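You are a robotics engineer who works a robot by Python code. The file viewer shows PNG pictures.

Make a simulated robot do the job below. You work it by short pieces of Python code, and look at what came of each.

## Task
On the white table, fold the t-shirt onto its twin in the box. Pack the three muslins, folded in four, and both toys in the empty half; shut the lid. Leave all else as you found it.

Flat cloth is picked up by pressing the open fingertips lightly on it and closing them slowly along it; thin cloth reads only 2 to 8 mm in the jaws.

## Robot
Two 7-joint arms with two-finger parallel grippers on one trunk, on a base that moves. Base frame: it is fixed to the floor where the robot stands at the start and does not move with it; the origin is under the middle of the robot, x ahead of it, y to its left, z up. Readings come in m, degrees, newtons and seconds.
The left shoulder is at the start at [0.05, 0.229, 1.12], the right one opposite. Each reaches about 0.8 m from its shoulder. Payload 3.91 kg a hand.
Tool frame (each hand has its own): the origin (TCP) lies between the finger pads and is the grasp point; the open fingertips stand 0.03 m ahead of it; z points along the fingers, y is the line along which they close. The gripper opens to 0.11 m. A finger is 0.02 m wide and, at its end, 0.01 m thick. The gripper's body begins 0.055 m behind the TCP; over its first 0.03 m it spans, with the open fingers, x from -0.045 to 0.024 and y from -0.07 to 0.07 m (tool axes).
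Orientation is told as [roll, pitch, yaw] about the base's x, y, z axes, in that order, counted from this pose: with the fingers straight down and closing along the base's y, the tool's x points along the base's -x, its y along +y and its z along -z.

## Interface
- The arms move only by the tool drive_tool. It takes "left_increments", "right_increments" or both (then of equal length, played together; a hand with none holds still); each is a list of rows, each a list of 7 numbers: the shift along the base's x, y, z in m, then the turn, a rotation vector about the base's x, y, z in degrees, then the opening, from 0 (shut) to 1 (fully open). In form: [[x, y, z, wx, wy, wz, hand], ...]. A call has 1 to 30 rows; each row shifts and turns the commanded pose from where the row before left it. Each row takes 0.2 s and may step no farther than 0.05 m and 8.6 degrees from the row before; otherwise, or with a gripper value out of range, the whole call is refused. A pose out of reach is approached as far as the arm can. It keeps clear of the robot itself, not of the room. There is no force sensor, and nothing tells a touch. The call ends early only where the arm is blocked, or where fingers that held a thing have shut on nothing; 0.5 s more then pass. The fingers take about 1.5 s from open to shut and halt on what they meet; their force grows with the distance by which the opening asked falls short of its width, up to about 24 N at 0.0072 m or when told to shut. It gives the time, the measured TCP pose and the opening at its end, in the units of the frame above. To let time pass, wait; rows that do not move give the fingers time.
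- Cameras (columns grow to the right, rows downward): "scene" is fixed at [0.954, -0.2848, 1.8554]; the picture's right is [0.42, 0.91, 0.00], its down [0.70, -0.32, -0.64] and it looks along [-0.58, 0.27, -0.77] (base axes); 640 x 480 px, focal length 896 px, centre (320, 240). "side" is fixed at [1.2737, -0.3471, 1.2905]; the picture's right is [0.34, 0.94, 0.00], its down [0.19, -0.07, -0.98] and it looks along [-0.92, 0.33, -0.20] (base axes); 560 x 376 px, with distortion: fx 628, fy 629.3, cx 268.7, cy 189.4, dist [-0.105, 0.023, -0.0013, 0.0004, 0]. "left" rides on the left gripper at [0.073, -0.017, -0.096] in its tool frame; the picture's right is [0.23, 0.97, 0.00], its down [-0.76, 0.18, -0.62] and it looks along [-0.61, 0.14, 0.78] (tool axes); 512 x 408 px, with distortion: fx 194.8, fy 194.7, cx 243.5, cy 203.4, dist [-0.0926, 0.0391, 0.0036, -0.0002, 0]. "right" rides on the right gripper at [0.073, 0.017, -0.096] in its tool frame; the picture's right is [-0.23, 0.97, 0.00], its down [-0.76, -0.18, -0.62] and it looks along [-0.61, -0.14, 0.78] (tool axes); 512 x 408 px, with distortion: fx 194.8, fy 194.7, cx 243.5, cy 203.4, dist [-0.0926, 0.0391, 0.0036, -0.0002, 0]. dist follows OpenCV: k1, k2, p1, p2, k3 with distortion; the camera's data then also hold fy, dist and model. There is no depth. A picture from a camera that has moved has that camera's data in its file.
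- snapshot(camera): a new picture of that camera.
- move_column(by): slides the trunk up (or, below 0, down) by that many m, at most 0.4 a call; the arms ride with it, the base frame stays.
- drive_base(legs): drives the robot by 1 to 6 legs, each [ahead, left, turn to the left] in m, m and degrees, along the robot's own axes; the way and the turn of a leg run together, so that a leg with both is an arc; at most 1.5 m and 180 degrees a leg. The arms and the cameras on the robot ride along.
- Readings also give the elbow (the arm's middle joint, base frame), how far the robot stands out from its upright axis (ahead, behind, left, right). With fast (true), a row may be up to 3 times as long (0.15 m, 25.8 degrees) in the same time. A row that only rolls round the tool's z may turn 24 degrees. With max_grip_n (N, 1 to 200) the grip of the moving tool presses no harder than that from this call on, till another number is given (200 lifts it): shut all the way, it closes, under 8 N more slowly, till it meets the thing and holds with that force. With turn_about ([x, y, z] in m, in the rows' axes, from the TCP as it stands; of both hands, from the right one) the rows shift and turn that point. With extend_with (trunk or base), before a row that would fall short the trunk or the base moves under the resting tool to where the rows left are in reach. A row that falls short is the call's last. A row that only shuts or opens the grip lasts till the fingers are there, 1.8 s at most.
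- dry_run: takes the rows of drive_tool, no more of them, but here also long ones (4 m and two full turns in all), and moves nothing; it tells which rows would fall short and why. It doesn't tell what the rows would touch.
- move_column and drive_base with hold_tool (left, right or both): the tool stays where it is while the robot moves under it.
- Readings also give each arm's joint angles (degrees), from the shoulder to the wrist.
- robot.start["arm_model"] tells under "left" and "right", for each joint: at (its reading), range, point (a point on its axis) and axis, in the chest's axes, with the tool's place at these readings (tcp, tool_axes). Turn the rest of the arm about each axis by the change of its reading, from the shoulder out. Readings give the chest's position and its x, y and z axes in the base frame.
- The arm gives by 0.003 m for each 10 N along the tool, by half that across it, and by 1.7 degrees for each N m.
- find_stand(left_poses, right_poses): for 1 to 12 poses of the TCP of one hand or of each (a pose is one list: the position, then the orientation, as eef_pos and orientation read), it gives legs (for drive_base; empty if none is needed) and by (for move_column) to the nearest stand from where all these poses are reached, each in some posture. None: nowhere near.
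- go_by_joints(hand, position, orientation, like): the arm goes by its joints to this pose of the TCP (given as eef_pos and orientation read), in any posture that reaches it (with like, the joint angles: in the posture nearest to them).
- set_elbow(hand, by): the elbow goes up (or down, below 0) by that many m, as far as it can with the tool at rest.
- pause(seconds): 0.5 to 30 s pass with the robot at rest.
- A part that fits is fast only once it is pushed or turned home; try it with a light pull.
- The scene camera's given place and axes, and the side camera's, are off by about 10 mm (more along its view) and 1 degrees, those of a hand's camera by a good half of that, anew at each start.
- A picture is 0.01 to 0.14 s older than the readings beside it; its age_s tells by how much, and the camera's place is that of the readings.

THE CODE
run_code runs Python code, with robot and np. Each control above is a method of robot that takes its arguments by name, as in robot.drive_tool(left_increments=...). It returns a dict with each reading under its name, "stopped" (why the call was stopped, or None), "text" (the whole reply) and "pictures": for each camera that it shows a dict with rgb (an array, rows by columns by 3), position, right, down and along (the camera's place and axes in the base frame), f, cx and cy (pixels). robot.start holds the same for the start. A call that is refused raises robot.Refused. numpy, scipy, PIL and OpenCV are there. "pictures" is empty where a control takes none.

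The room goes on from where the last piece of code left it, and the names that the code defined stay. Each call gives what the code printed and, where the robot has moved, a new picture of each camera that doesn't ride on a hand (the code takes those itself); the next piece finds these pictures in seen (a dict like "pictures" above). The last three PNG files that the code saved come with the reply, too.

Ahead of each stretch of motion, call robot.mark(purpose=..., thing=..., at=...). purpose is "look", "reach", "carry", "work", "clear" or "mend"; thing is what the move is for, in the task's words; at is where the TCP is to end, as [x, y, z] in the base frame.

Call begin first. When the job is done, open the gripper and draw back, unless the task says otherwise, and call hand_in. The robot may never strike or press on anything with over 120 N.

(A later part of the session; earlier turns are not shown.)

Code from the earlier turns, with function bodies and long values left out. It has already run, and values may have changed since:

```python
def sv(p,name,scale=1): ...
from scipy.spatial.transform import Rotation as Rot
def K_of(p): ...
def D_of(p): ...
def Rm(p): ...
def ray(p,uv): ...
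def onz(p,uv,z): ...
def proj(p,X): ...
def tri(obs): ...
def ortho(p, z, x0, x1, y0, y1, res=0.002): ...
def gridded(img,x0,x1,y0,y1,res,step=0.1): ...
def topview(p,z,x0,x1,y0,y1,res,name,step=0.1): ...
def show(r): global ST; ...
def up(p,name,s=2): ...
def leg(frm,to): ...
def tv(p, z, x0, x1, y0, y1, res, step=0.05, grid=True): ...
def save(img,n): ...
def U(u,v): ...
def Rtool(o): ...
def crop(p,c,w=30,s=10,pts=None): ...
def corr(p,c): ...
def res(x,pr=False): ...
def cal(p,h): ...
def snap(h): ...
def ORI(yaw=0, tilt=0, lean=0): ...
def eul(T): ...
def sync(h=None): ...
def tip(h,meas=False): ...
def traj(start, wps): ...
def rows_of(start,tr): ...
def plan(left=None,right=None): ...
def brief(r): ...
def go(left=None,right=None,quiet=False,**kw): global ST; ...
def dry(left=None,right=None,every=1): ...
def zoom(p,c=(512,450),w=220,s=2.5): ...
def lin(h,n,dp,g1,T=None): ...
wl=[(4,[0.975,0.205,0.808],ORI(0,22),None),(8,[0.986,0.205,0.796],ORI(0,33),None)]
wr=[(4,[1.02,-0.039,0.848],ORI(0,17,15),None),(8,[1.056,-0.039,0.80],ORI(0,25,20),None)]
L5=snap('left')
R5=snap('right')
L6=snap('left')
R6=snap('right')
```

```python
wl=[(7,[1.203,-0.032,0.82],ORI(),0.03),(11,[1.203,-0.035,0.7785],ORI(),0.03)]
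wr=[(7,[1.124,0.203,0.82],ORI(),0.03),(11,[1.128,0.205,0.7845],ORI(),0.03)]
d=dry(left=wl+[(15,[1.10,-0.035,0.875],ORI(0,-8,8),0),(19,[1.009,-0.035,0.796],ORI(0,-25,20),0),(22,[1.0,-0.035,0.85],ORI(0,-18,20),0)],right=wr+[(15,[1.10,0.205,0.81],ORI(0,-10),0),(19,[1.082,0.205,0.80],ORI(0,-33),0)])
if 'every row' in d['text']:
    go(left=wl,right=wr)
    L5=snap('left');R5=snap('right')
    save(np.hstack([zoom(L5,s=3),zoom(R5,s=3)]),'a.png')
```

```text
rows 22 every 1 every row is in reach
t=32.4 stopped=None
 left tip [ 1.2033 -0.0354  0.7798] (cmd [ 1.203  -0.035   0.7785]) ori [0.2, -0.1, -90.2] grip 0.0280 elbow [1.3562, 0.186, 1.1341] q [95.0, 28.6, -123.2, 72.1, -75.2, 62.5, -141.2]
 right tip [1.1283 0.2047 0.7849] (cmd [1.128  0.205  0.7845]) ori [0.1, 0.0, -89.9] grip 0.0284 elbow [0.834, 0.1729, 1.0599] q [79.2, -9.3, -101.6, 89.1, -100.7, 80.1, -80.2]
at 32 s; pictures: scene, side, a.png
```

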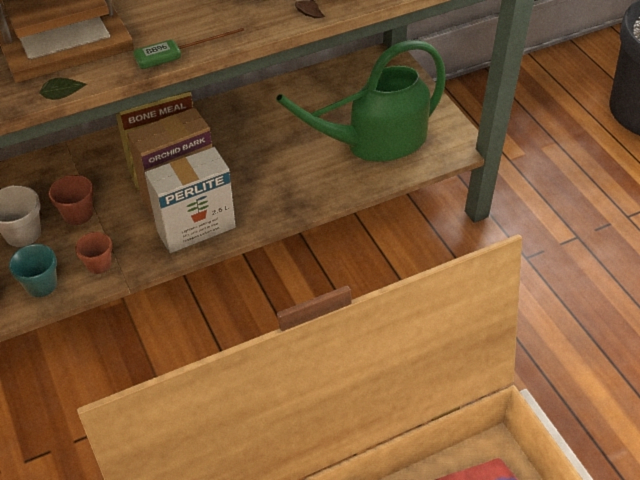

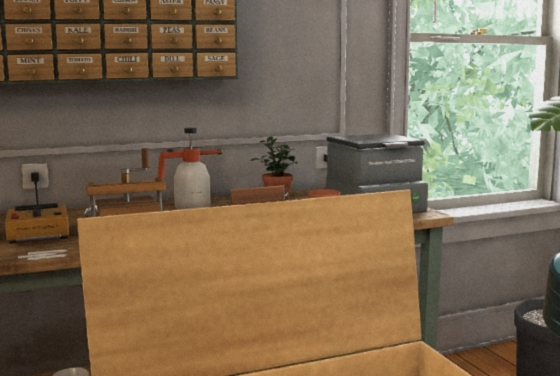

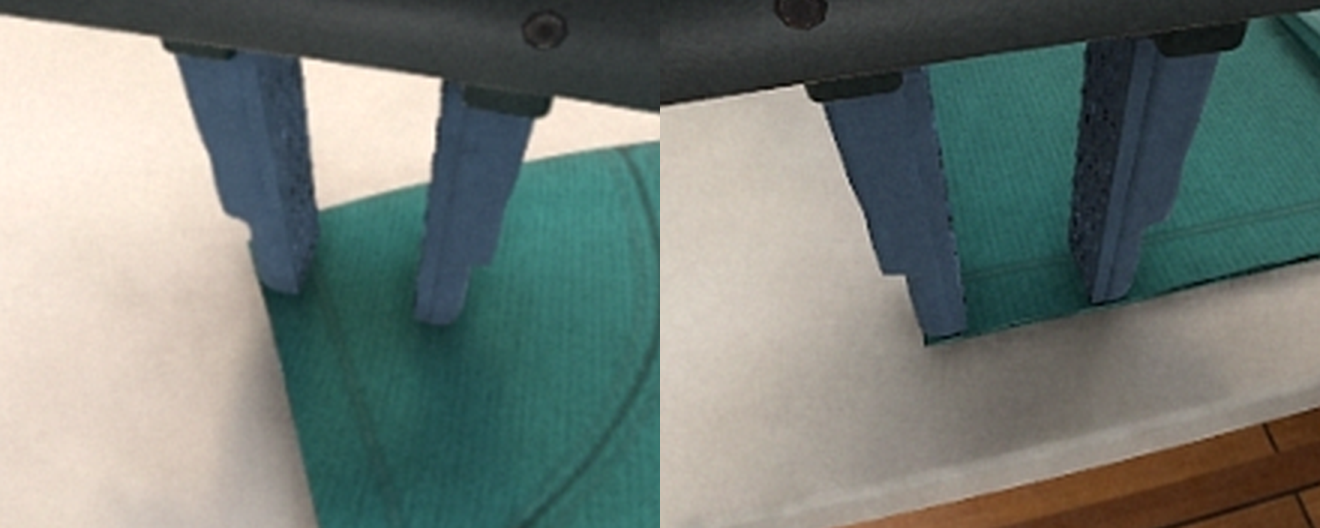

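```python
robot.mark(purpose='work',thing='fold the t-shirt: left side',at=[1.009,-0.035,0.82])
wl=lin('left',6,[-0.012,0,0],0)+[(8,None,None,0)]
wr=[(i,p+np.array([0,0,-0.001]),T,g) for i,p,T,g in lin('right',6,[-0.012,0,0],0)]+[(8,None,None,0)]
r=go(left=wl,right=wr)
if r['left_grip_width']>0.001 and r['right_grip_width']>0.001:
    go(right=[(2,[1.114,0.205,0.796],None,None),(8,[1.098,0.205,0.812],ORI(0,-10),None),(12,[1.086,0.205,0.81],ORI(0,-22),None),(16,[1.080,0.205,0.801],ORI(0,-33),None)],
       left=[(2,[1.187,-0.035,0.80],None,None),(5,[1.155,-0.035,0.843],ORI(0,-3,4),None),(8,[1.097,-0.035,0.862],ORI(0,-8,8),None),(12,[1.04,-0.035,0.843],ORI(0,-17,15),None),(16,[1.010,-0.035,0.803],ORI(0,-25,20),None)])
L5=snap('left');R5=snap('right')
up(L5,'a.png');up(R5,'b.png')
save(np.hstack([tv(R5,0.786,0.9,1.2,0.0,0.28,0.0005,0.02),tv(L5,0.786,0.9,1.2,-0.16,0.12,0.0005,0.02)]),'c.png')
```

```text
t=34.1 stopped=None
 left tip [ 1.193  -0.0359  0.7797] (cmd [ 1.191  -0.035   0.7785]) ori [0.2, -0.3, -89.9] grip 0.0048 elbow [1.3502, 0.1831, 1.1328] q [94.8, 27.4, -123.0, 72.0, -75.4, 62.4, -139.7]
 right tip [1.1177 0.2046 0.7849] (cmd [1.116  0.205  0.7835]) ori [0.0, 0.0, -89.7] grip 0.0048 elbow [0.824, 0.1711, 1.061] q [79.5, -7.5, -101.8, 91.3, -100.7, 80.0, -79.9]
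t=37.9 stopped=None
 left tip [ 1.0103 -0.0349  0.8024] (cmd [ 1.01  -0.035  0.803]) ori [26.2, -18.3, -98.6] grip 0.0048 elbow [1.1579, 0.164, 1.132] q [94.7, -9.0, -125.4, 64.4, -97.1, 76.9, -107.0]
 right tip [1.0807 0.2047 0.8019] (cmd [1.08  0.205 0.801]) ori [33.1, 0.0, -89.8] grip 0.0044 elbow [0.6621, 0.194, 1.0209] q [71.1, 23.0, -97.6, 116.6, -116.0, 51.9, -83.3]
at 38 s; pictures: scene, side, a.png, b.png, c.png
```

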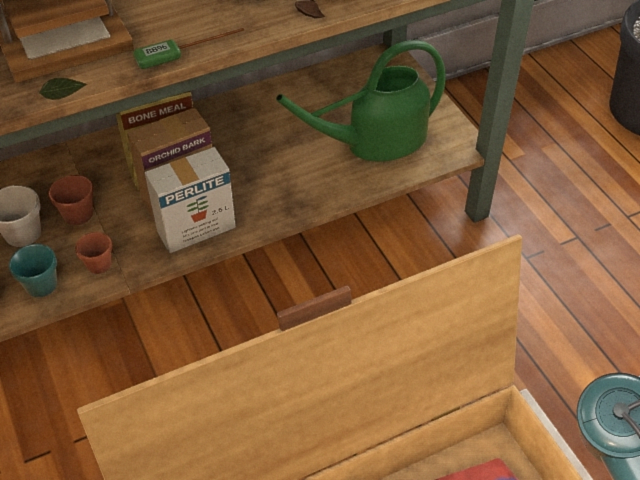

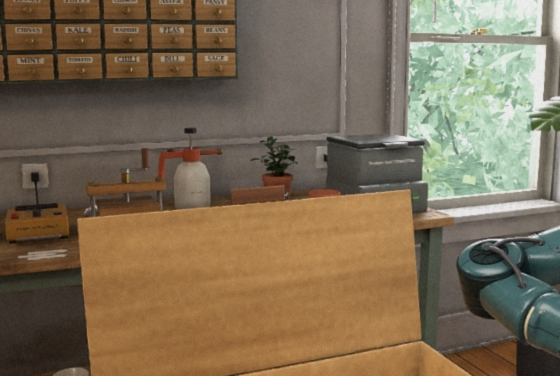

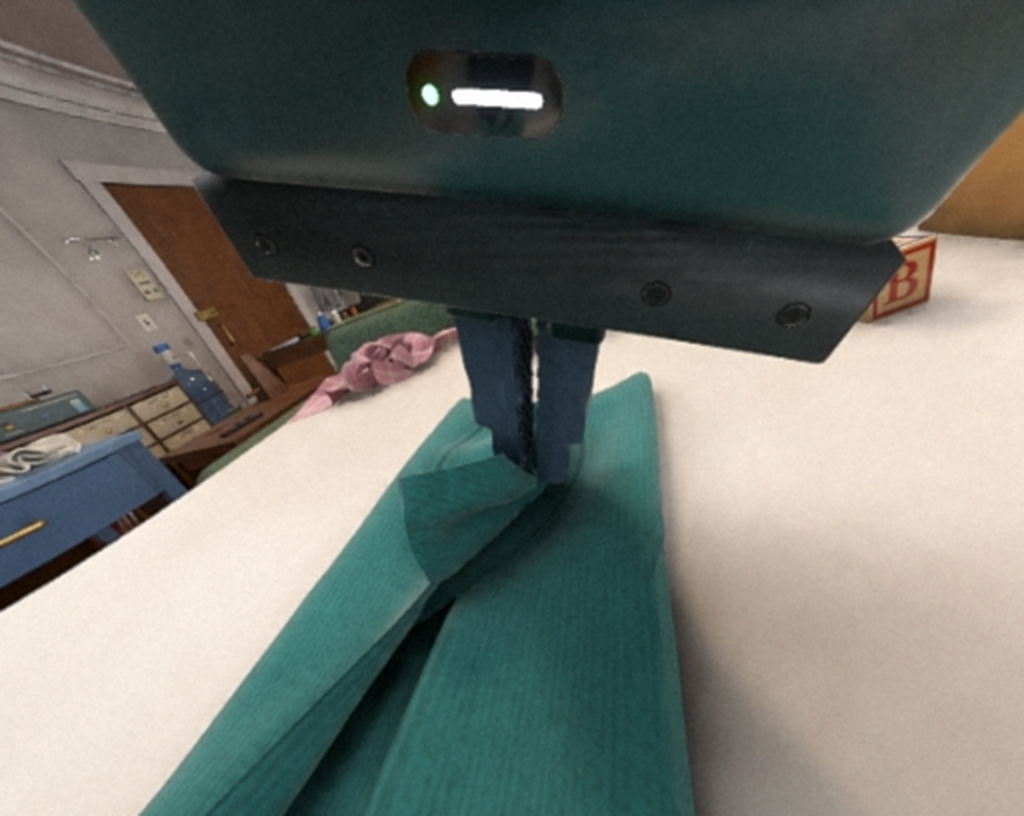

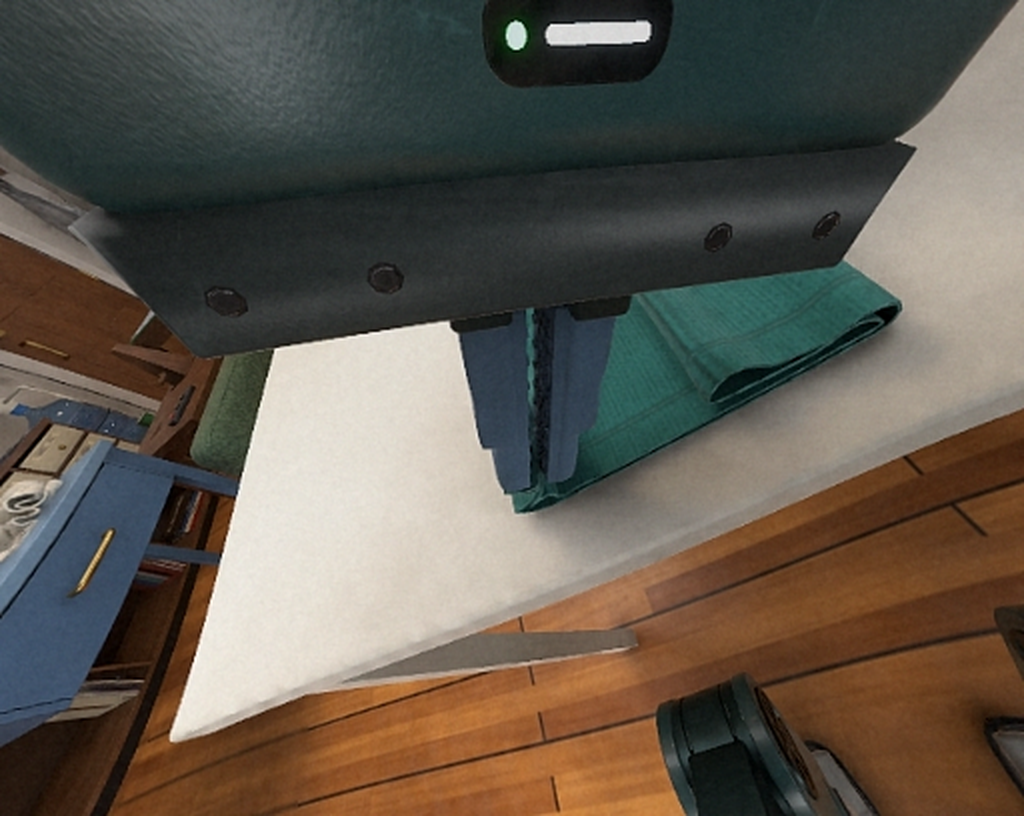

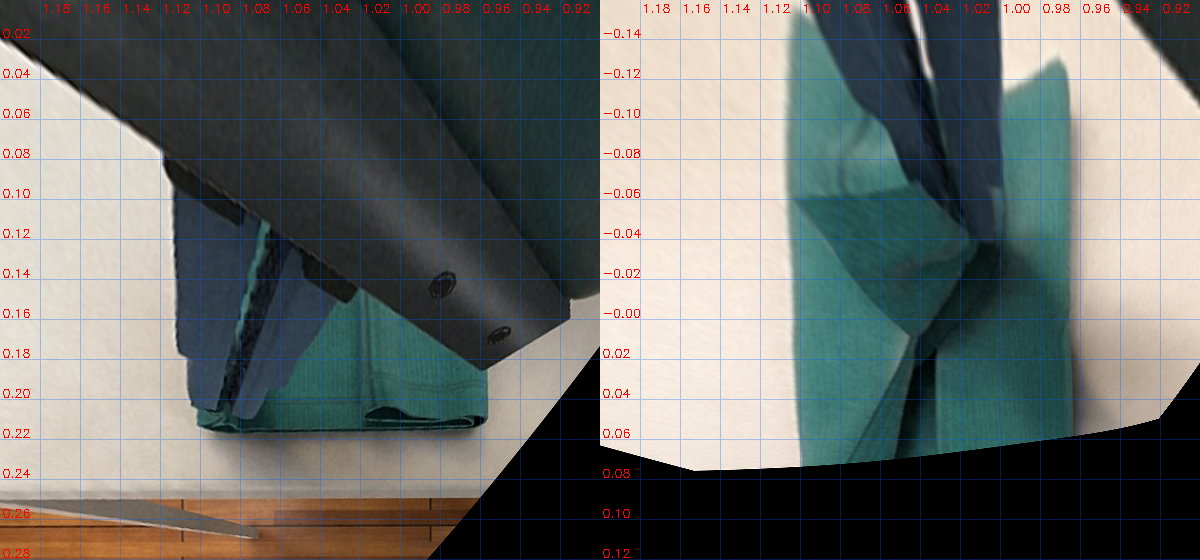

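```python
go(right=[(2,[1.072,0.205,0.80],None,None),(3,[1.071,0.205,0.801],None,0.012),(5,[1.061,0.205,0.804],None,0.024),(8,[1.028,0.205,0.836],None,0.03)],
   left=[(2,[1.008,-0.035,0.803],None,None),(3,[1.008,-0.035,0.804],None,0.012),(5,[1.002,-0.035,0.811],None,0.024),(8,[0.99,-0.033,0.852],ORI(0,-18,20),0.03)],quiet=True)
robot.mark(purpose='reach',thing="the t-shirt's hem corners",at=[1.086,0.2,0.82])
wl=[(10,[1.15,0.10,0.96],ORI(-45,8,0),0.04)]; wr=[(10,[0.91,0.14,0.96],ORI(45,-8,0),0.04)]
dry(left=wl+[(20,[1.086,0.195,0.79],ORI(-90,15),0.04)],right=wr+[(20,[0.969,0.195,0.79],ORI(90,-15),0.04)])
go(left=wl,right=wr)
L6=snap('left');R6=snap('right')
up(R6,'b.png')
save(np.hstack([tv(L6,0.792,0.88,1.2,-0.18,0.28,0.0006,0.02),tv(R6,0.792,0.88,1.2,-0.18,0.28,0.0006,0.02)]),'c.png')
```

```text
rows 20 every 1 left hand would fall short: row 15, 16, 17, 18, 19, 20 (row 15: joint 7 at its end (1 is at the shoulder); short by 0.009 m and 3.0 degrees; another posture of the arm reaches the last pose; with extend_with the robot looks for a place from which the rows are in reach)
t=42.9 stopped=None
 left tip [1.1506 0.1001 0.9594] (cmd [1.15 0.1  0.96]) ori [-5.6, -5.8, -134.9] grip 0.0396 elbow [1.4391, 0.2541, 1.193] q [110.5, 47.6, -104.1, 112.3, -73.3, 78.9, -162.7]
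 right tip [0.9099 0.1398 0.9603] (cmd [0.91 0.14 0.96]) ori [5.8, -5.4, -45.4] grip 0.0396 elbow [0.59, 0.217, 1.1579] q [98.4, 38.0, -88.2, 116.6, -79.1, 85.6, -146.3]
at 43 s; pictures: scene, side, b.png, c.png
```

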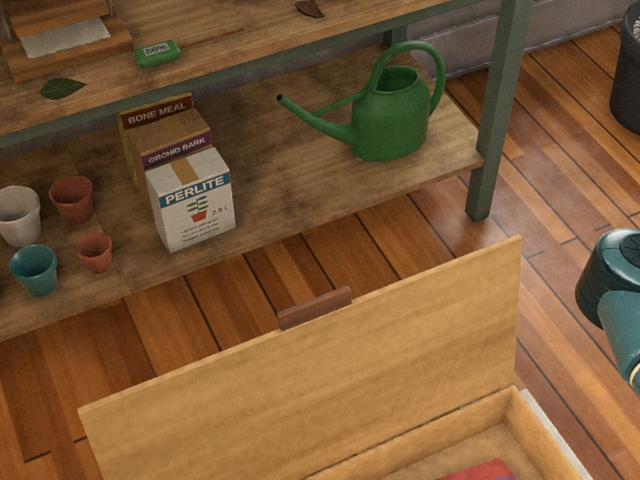

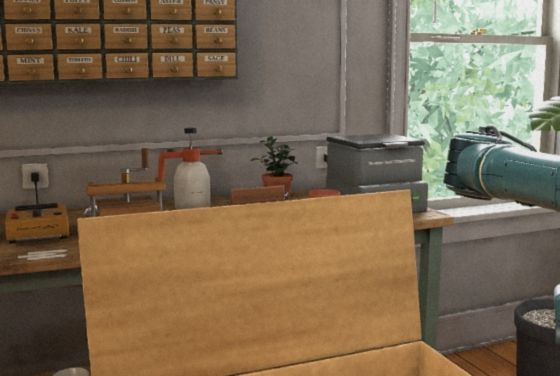

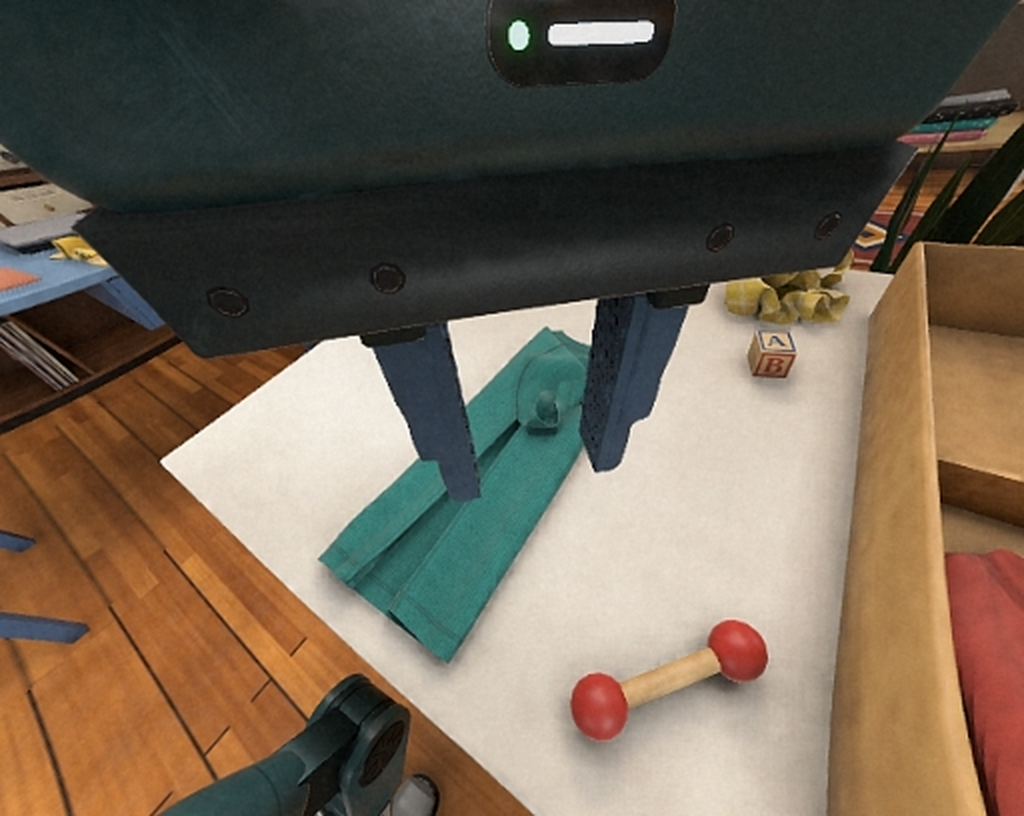

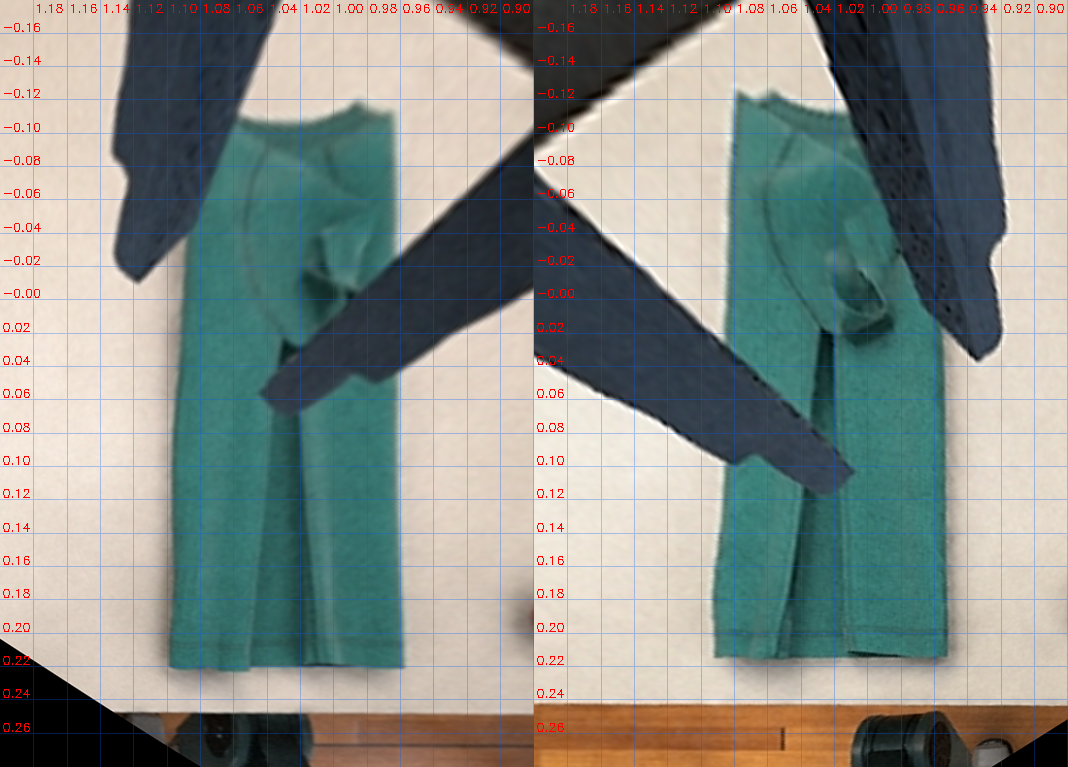

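```python
def ORL(yaw,lean=0,roll=0):
    # yaw about z; lean: wrist toward the camera's side (about the closing axis); roll: wrist toward the tool's +y
    return Rot.from_euler('z',yaw,degrees=True).as_matrix()@ORI(0,roll,lean)
for ln in (15,22):
  for ye in (-0.08,):
    wl=[(8,[1.076,0.198,0.81],ORL(-45,ln),0.04),(10,[1.076,0.198,0.785],None,None),(14,[1.075,0.14,0.88],None,0),(18,[1.073,0.04,0.92],ORL(-45,ln),0),(22,[1.07,-0.04,0.88],ORL(-40,ln),0),(26,[1.068,ye,0.815],ORL(-40,ln),0),(29,[1.068,ye-0.03,0.84],ORL(-40,ln),0.03)]
    wr=[(8,[0.974,0.198,0.81],ORL(45,ln),0.04),(10,[0.974,0.198,0.79],None,None),(14,[0.973,0.14,0.88],None,0),(18,[0.971,0.04,0.92],ORL(45,ln),0),(22,[0.969,-0.04,0.88],ORL(40,ln),0),(26,[0.968,ye,0.815],ORL(40,ln),0),(29,[0.968,ye-0.03,0.84],ORL(40,ln),0.03)]
    print(ln,ye); dry(left=wl,right=wr)
```

```text
15 -0.08
rows 29 every 1 left hand would fall short: row 28, 29 (row 28: joint 7 at its end (1 is at the shoulder); short by 0.016 m and 0.0 degrees; another posture of the arm reaches the last pose; with extend_with the robot looks for a place from which the rows are in reach)
right hand would fall short: row 28, 29 (row 28: joint 7 at its end (1 is at the shoulder); short by 0.008 m and 0.0 degrees; another posture of the arm reaches the last pose; with extend_with the robot looks for a place from which the rows are in reach)
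22 -0.08
rows 29 every 1 every row is in reach
at 43 s; pictures: scene, side
```

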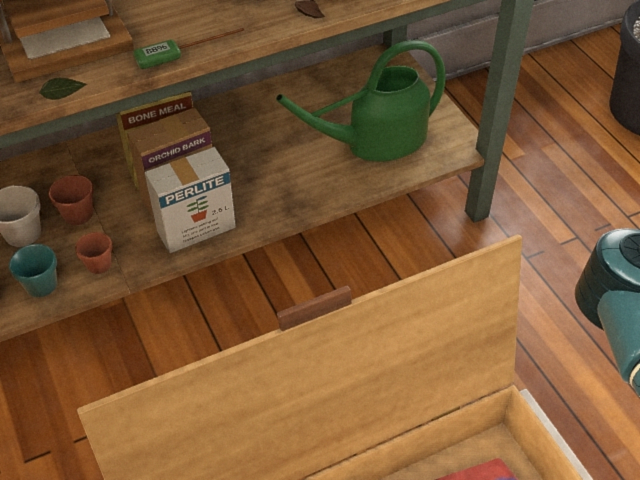

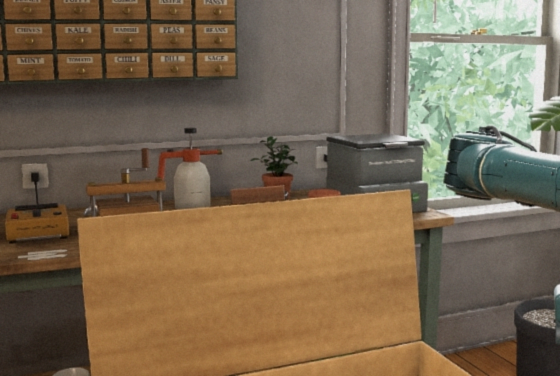

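```python
go(left=[(8,[1.078,0.193,0.815],ORL(-45,23),0.036),(12,[1.075,0.196,0.785],None,None)],right=[(8,[0.972,0.188,0.82],ORL(45,23),0.036),(12,[0.975,0.190,0.790],None,None)])
L5=snap('left');R5=snap('right')
up(L5,'a.png');up(R5,'b.png')
```

```text
t=45.8 stopped=None
 left tip [1.0756 0.1964 0.7853] (cmd [1.075 0.196 0.785]) ori [-0.2, -23.2, -134.8] grip 0.0360 elbow [1.419, 0.226, 1.0891] q [84.6, 42.3, -118.0, 136.5, -138.5, 59.9, -115.8]
 right tip [0.9753 0.1896 0.79  ] (cmd [0.975 0.19  0.79 ]) ori [0.1, -22.8, -44.9] grip 0.0356 elbow [0.6243, 0.2019, 1.0541] q [77.4, 30.5, -107.0, 129.9, -134.3, 68.1, -116.6]
at 46 s; pictures: scene, side, a.png, b.png
```

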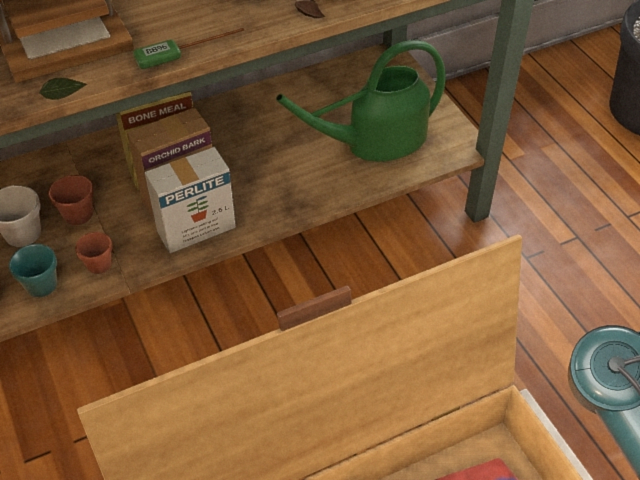

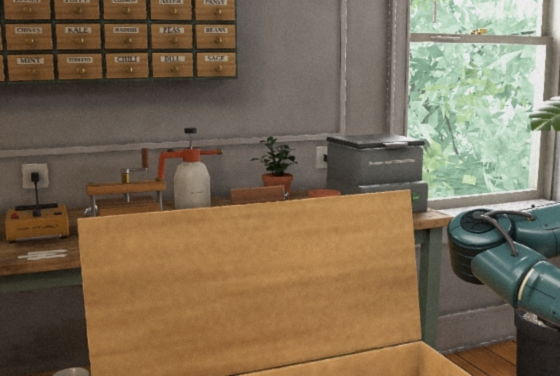

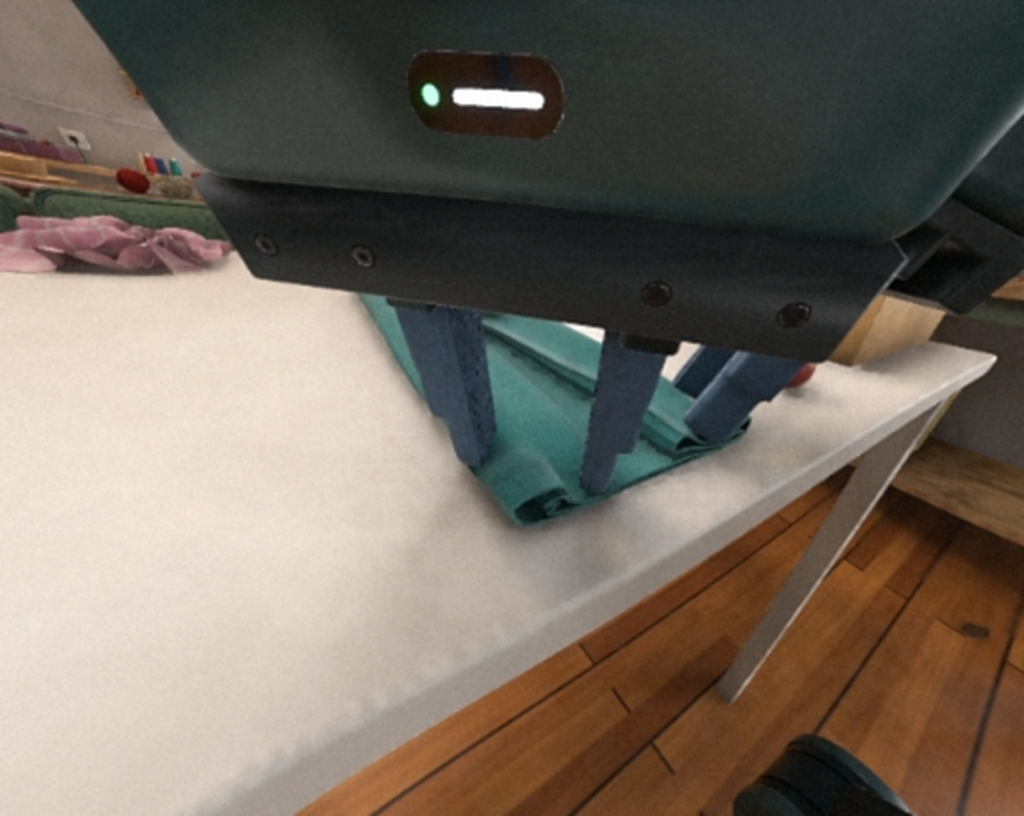

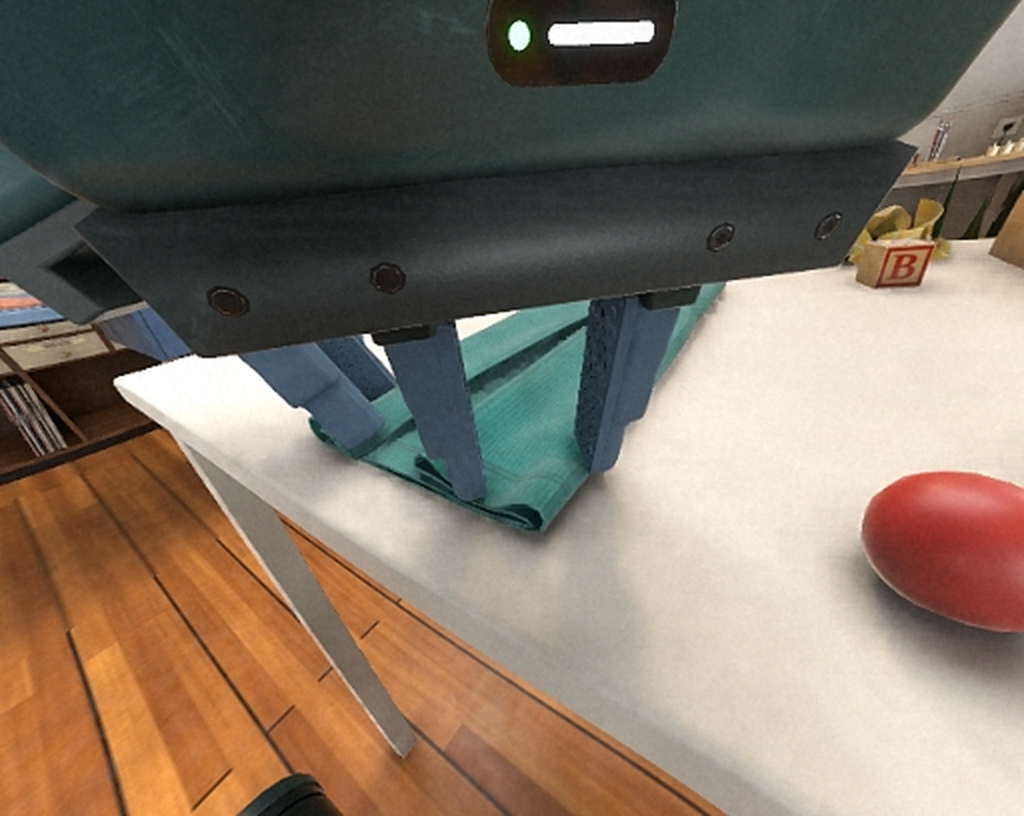

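```python
robot.mark(purpose='work',thing='fold the t-shirt: hem to neck',at=[1.068,-0.08,0.84])
wl=[(1,tip('left')+[0,0,-0.002],None,None),(7,None,None,0),(9,None,None,0)]
wr=[(1,tip('right')+[0,0,-0.002],None,None),(7,None,None,0),(9,None,None,0)]
r=go(left=wl,right=wr)
L5=snap('left');R5=snap('right')
save(np.hstack([zoom(L5,s=3),zoom(R5,s=3)]),'a.png')
```

```text
t=53.5 stopped=None
 left tip [1.0743 0.1971 0.7848] (cmd [1.075 0.196 0.783]) ori [-0.5, -23.2, -134.9] grip 0.0064 elbow [1.4179, 0.226, 1.088] q [84.5, 42.2, -117.9, 136.4, -138.3, 59.6, -116.0]
 right tip [0.976  0.1897 0.7892] (cmd [0.975 0.19  0.788]) ori [0.0, -23.4, -44.9] grip 0.0028 elbow [0.624, 0.203, 1.053] q [77.0, 30.5, -107.1, 130.0, -135.4, 68.3, -116.1]
at 54 s; pictures: scene, side, a.png
```

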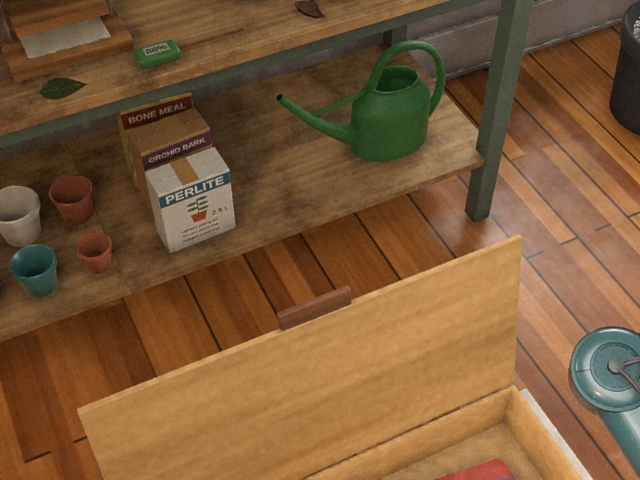

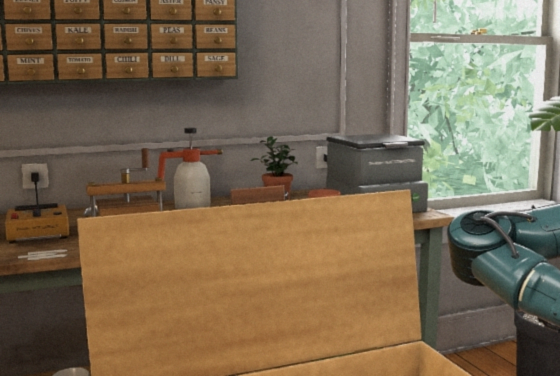

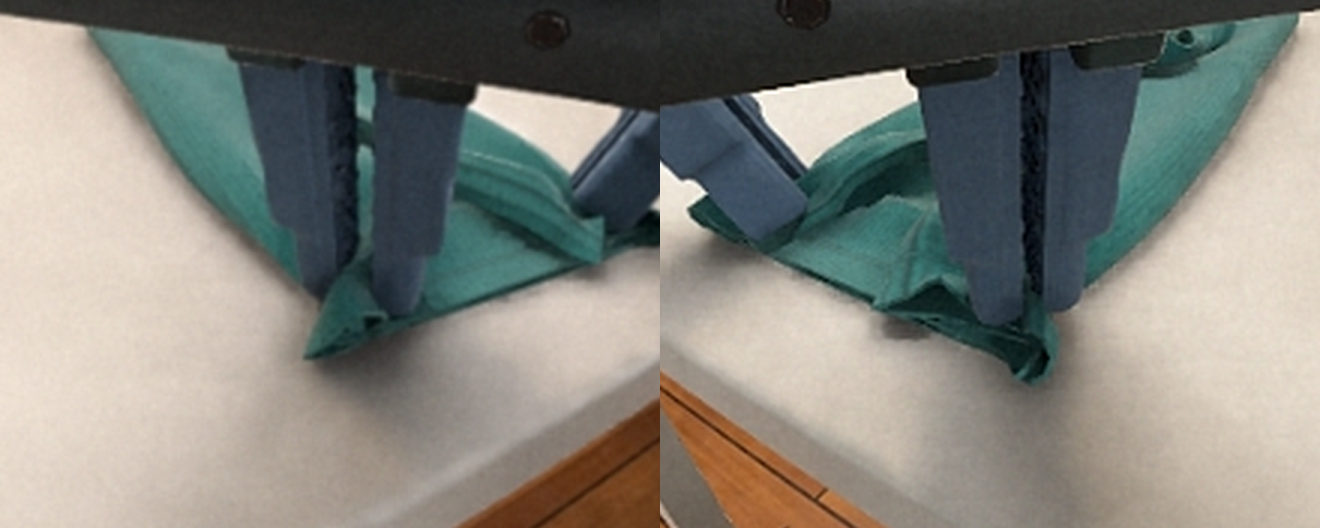

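```python
def both(pts,xl,xr):
    return ([(t,[xl+dx,y+0.003,z-0.002],ORL(-yw,23),g) for t,dx,y,z,yw,g in pts],[(t,[xr+dx,y-0.003,z+0.002],ORL(yw,23),g) for t,dx,y,z,yw,g in pts])
wl,wr=both([(3,0,0.186,0.82,45,0),(7,-0.001,0.14,0.882,45,0),(11,-0.002,0.055,0.91,44,0),(15,-0.004,-0.03,0.882,41,0),(20,-0.005,-0.08,0.818,40,0)],1.075,0.975)
go(left=wl,right=wr)
L5=snap('left');R5=snap('right')
up(L5,'a.png');up(R5,'b.png')
save(np.hstack([tv(L5,0.795,0.88,1.2,-0.18,0.16,0.0006,0.02),tv(R5,0.795,0.88,1.2,-0.18,0.16,0.0006,0.02)]),'c.png')
```

```text
t=58.0 stopped=None
 left tip [ 1.0706 -0.0772  0.8152] (cmd [ 1.07  -0.077  0.816]) ori [-0.2, -23.2, -130.0] grip 0.0040 elbow [1.3409, 0.179, 1.108] q [88.5, 26.0, -107.1, 78.1, -93.7, 49.7, -164.6]
 right tip [ 0.9709 -0.0835  0.8202] (cmd [ 0.97  -0.083  0.82 ]) ori [-0.2, -23.3, -50.0] grip 0.0028 elbow [0.6882, 0.173, 1.075] q [81.7, 18.0, -95.2, 71.7, -101.9, 57.7, -163.4]
at 58 s; pictures: scene, side, a.png, b.png, c.png
```

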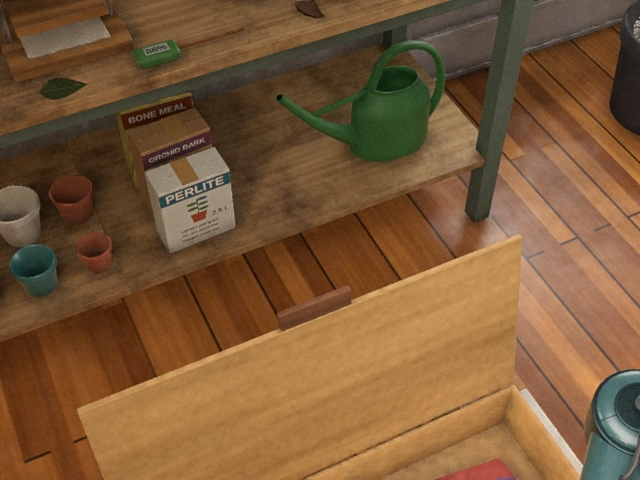

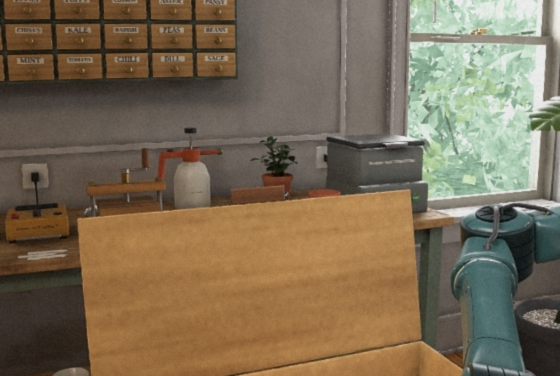

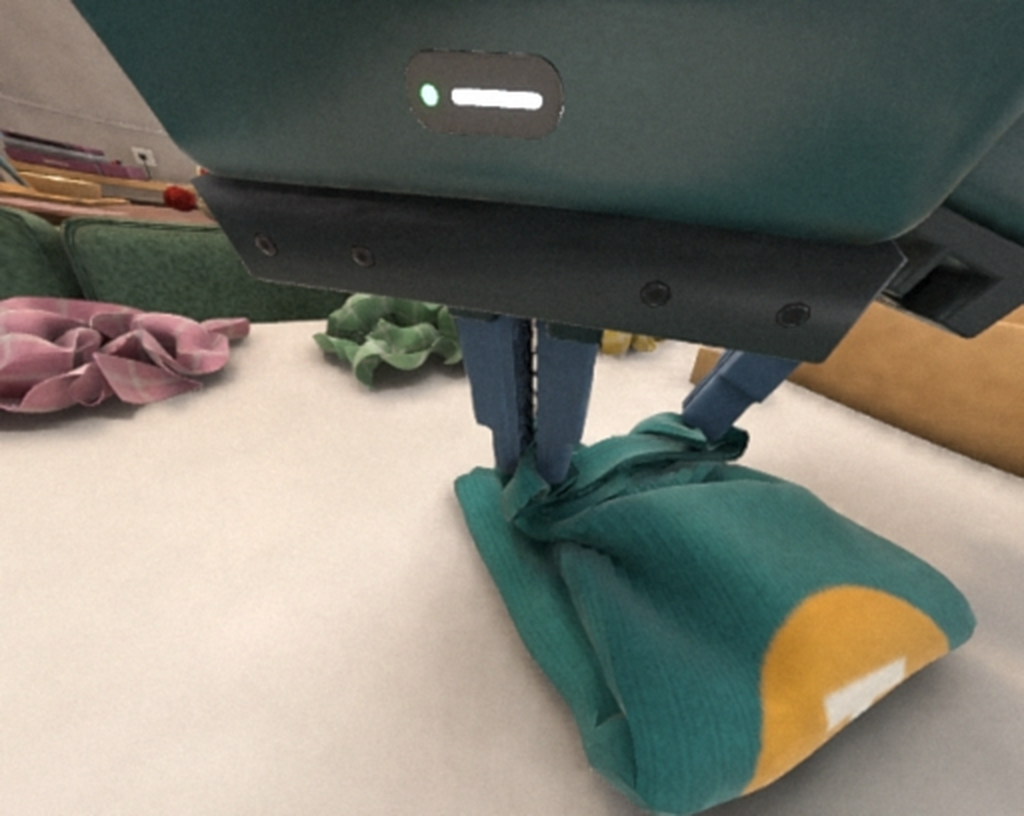

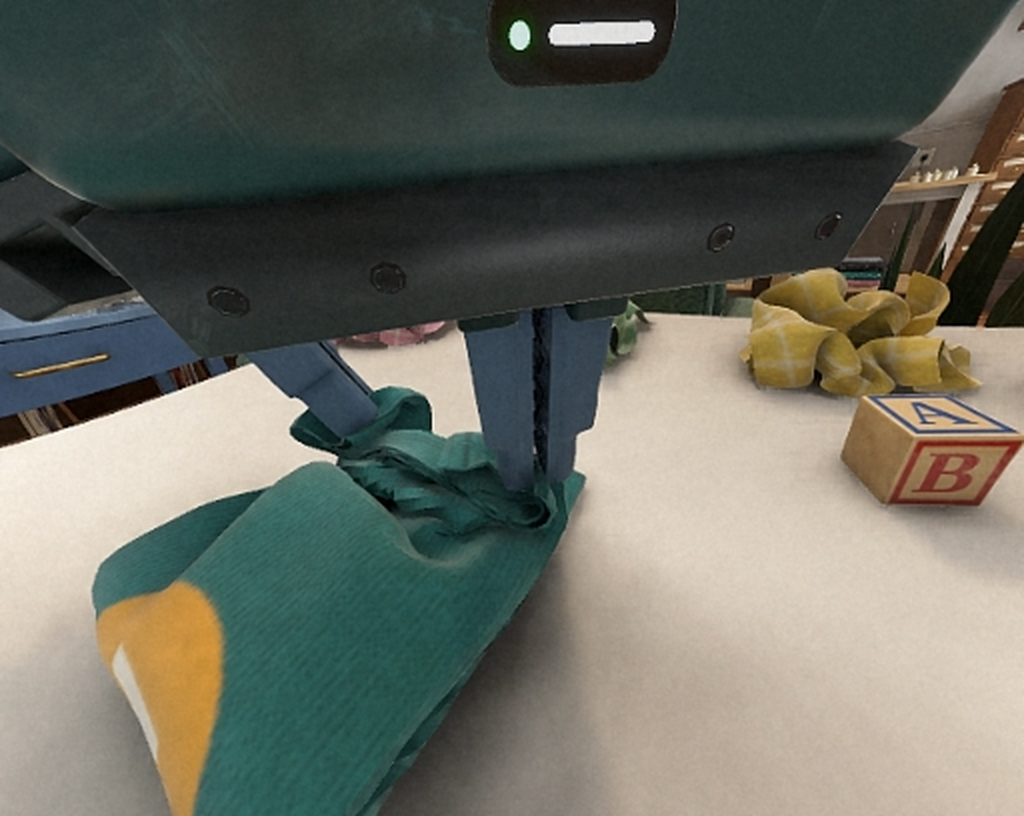

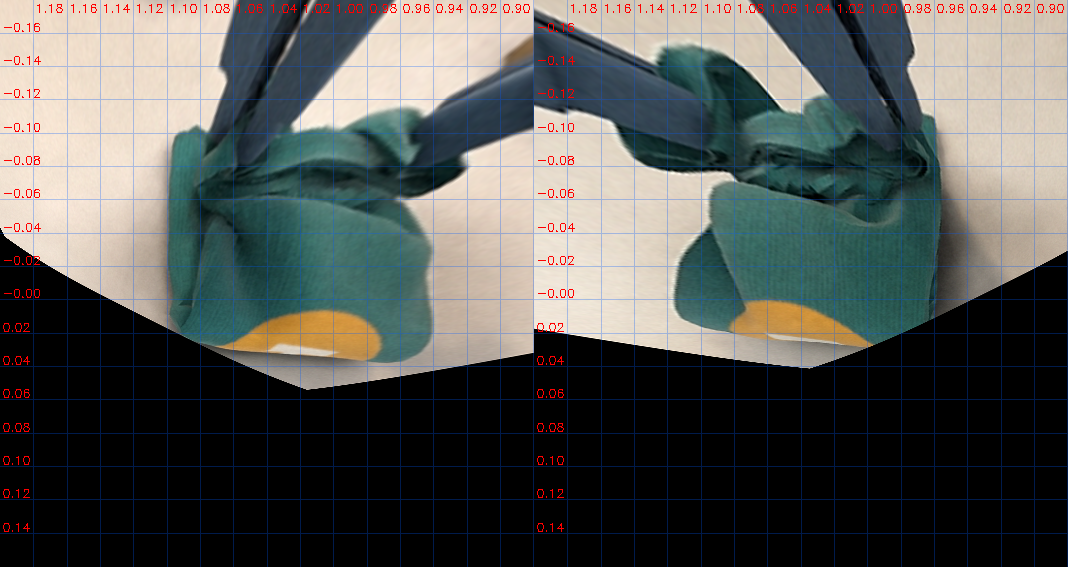

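```python
go(left=[(1,[1.07,-0.079,0.817],None,0.012),(3,[1.071,-0.088,0.824],None,0.028),(6,[1.076,-0.103,0.86],None,0.032),(16,[1.17,0.06,0.98],ORL(-15,0),0.07)],
   right=[(1,[0.97,-0.085,0.821],None,0.012),(3,[0.969,-0.094,0.828],None,0.028),(6,[0.964,-0.109,0.864],None,0.032),(16,[0.95,0.05,0.96],ORL(20,0),0.07)])
L6=snap('left');R6=snap('right')
up(L6,'a.png');up(R6,'b.png')
save(np.hstack([tv(L6,0.80,0.88,1.2,-0.18,0.16,0.0005,0.02),tv(R6,0.80,0.88,1.2,-0.18,0.16,0.0005,0.02)]),'c.png')
```

```text
t=61.9 stopped=None
 left tip [1.1706 0.06   0.9789] (cmd [1.17 0.06 0.98]) ori [-0.1, -0.1, -104.9] grip 0.0696 elbow [1.413, 0.238, 1.2119] q [113.4, 41.3, -106.2, 101.4, -73.0, 86.2, -137.5]
 right tip [0.9506 0.0491 0.9603] (cmd [0.95 0.05 0.96]) ori [-0.2, -0.1, -70.0] grip 0.0704 elbow [0.6792, 0.1758, 1.1699] q [99.8, 19.8, -92.0, 89.1, -81.1, 91.5, -131.2]
at 62 s; pictures: scene, side, a.png, b.png, c.png
```

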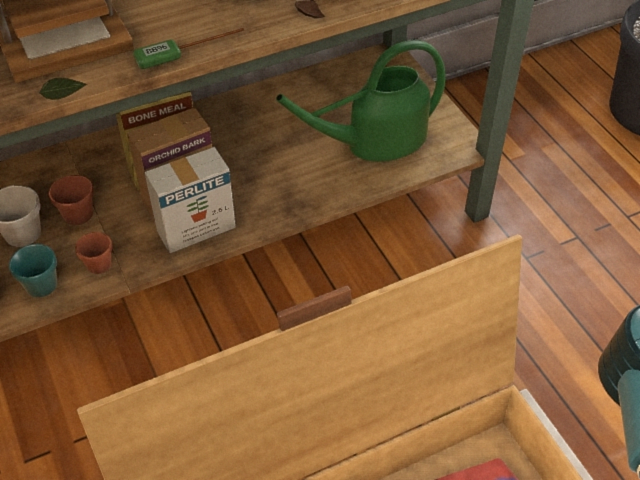

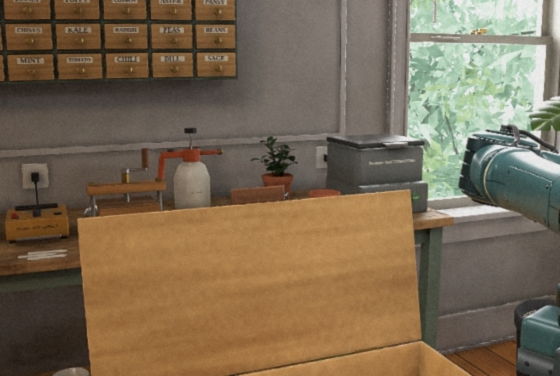

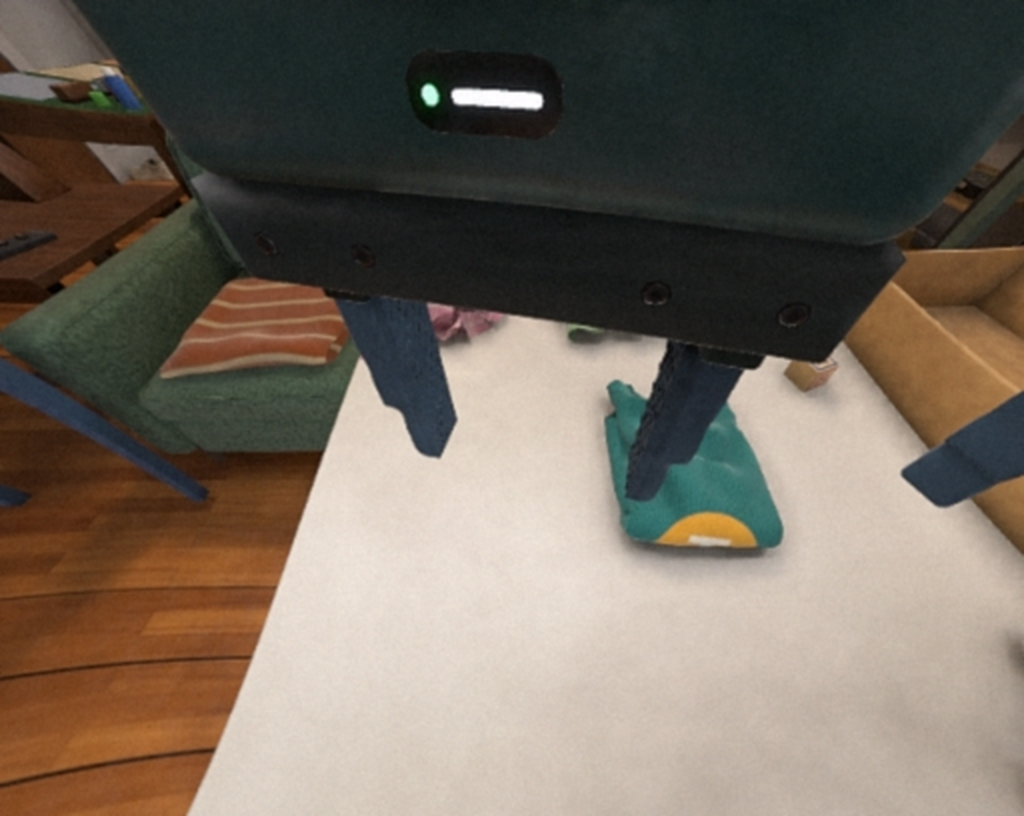

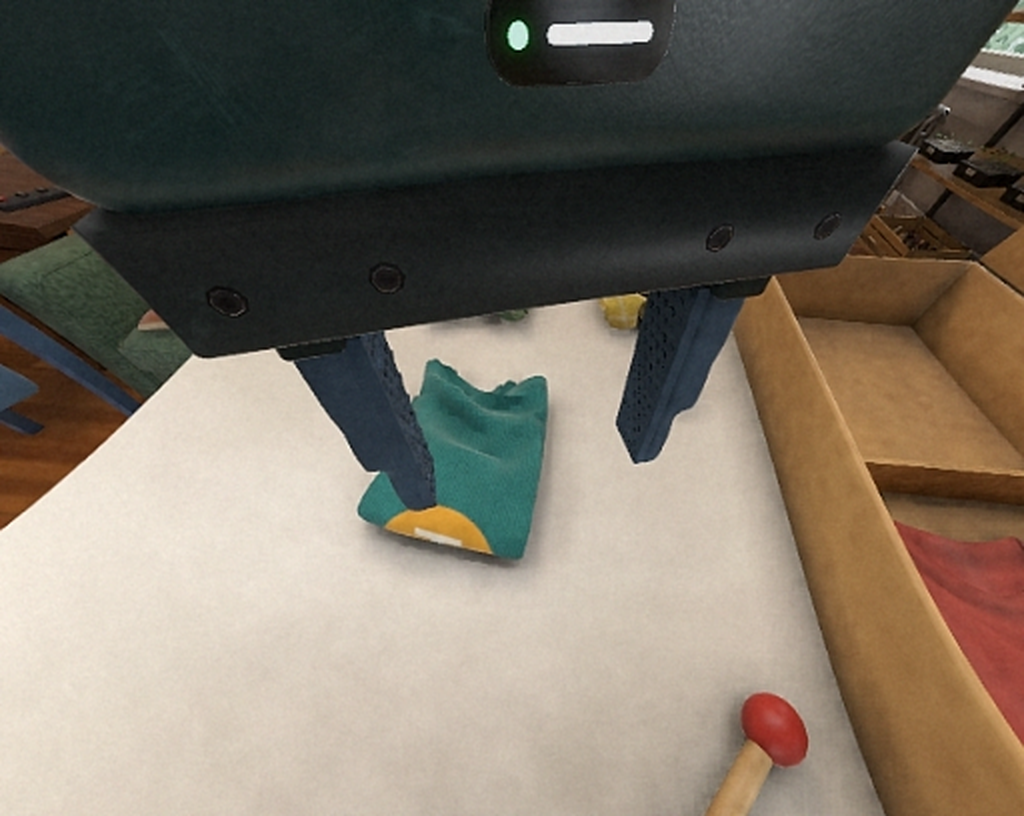

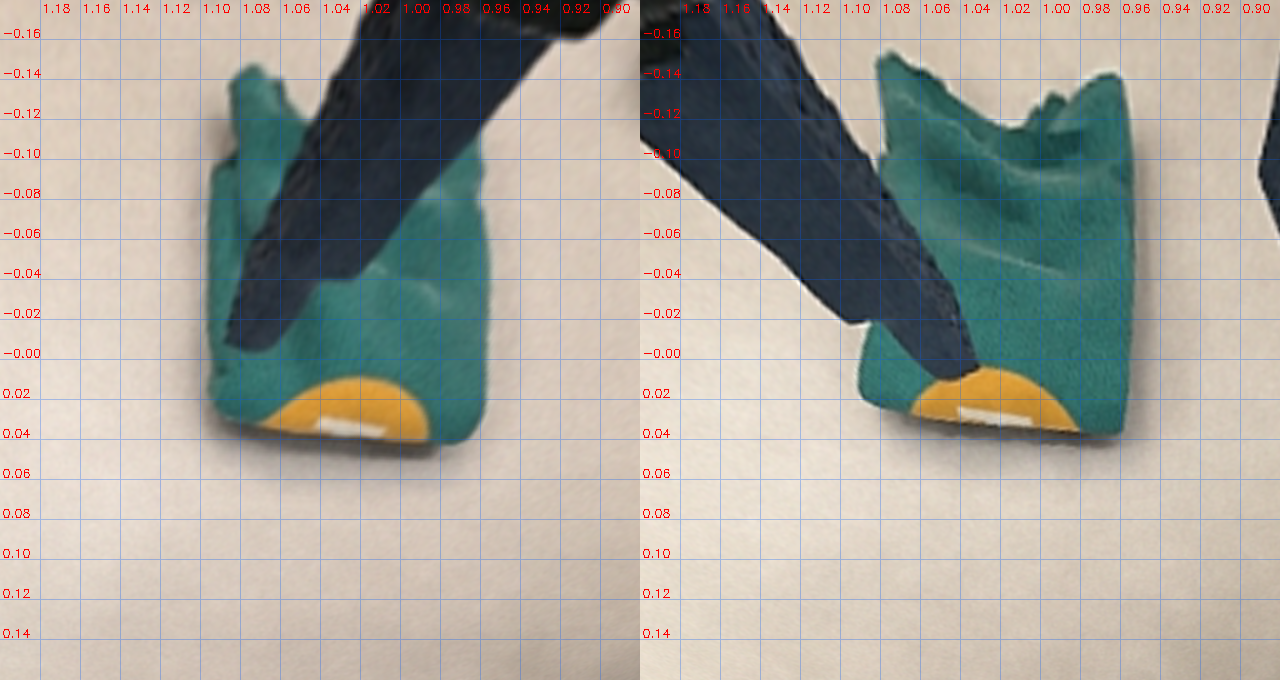

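```python
robot.mark(purpose='reach',thing='the folded t-shirt',at=[1.025,0.012,0.815])
wl=[(10,[1.26,0.08,0.96],ORL(-45,0),0.07)]
wr=[(12,[1.018,0.018,0.86],ORL(-88,0),0.05),(15,[1.025,0.013,0.815],ORL(-94,0),0.044),(18,[1.025,0.012,0.7895],None,0.044)]
tr,rows=plan(right=wr); print(np.abs(np.array(rows['right_increments'])[:,3:6]).max())
wr=[(15,[1.018,0.018,0.86],ORL(-88,0),0.05),(18,[1.025,0.013,0.815],ORL(-94,0),0.044),(21,[1.025,0.012,0.7895],None,0.044)]
d=dry(left=wl,right=wr+[(27,[1.025,-0.04,1.05],ORL(-94,0),0),(40,[0.83,-0.05,1.07],ORL(-180,0),0),(54,[0.626,-0.08,1.02],Rot.from_euler('x',-10,degrees=True).as_matrix()@ORL(-274,0),0),(60,[0.626,0.135,0.82],Rot.from_euler('x',-18,degrees=True).as_matrix()@ORL(-274,0),0)])
```

```text
10.333149071083707
rows 60 every 2 left hand would fall short: row 5, 6, 11, 12, 13, 14, 15, 16, 17, 18, 19, 20, 21, 22, 23, 24, 25, 26, 27, 28, 29, 30 (row 5: joint 7 at its end (1 is at the shoulder); short by 0.005 m and 2.0 degrees; another posture of the arm reaches the last pose; with extend_with the robot looks for a place from which the rows are in reach)
at 62 s; pictures: scene, side
```

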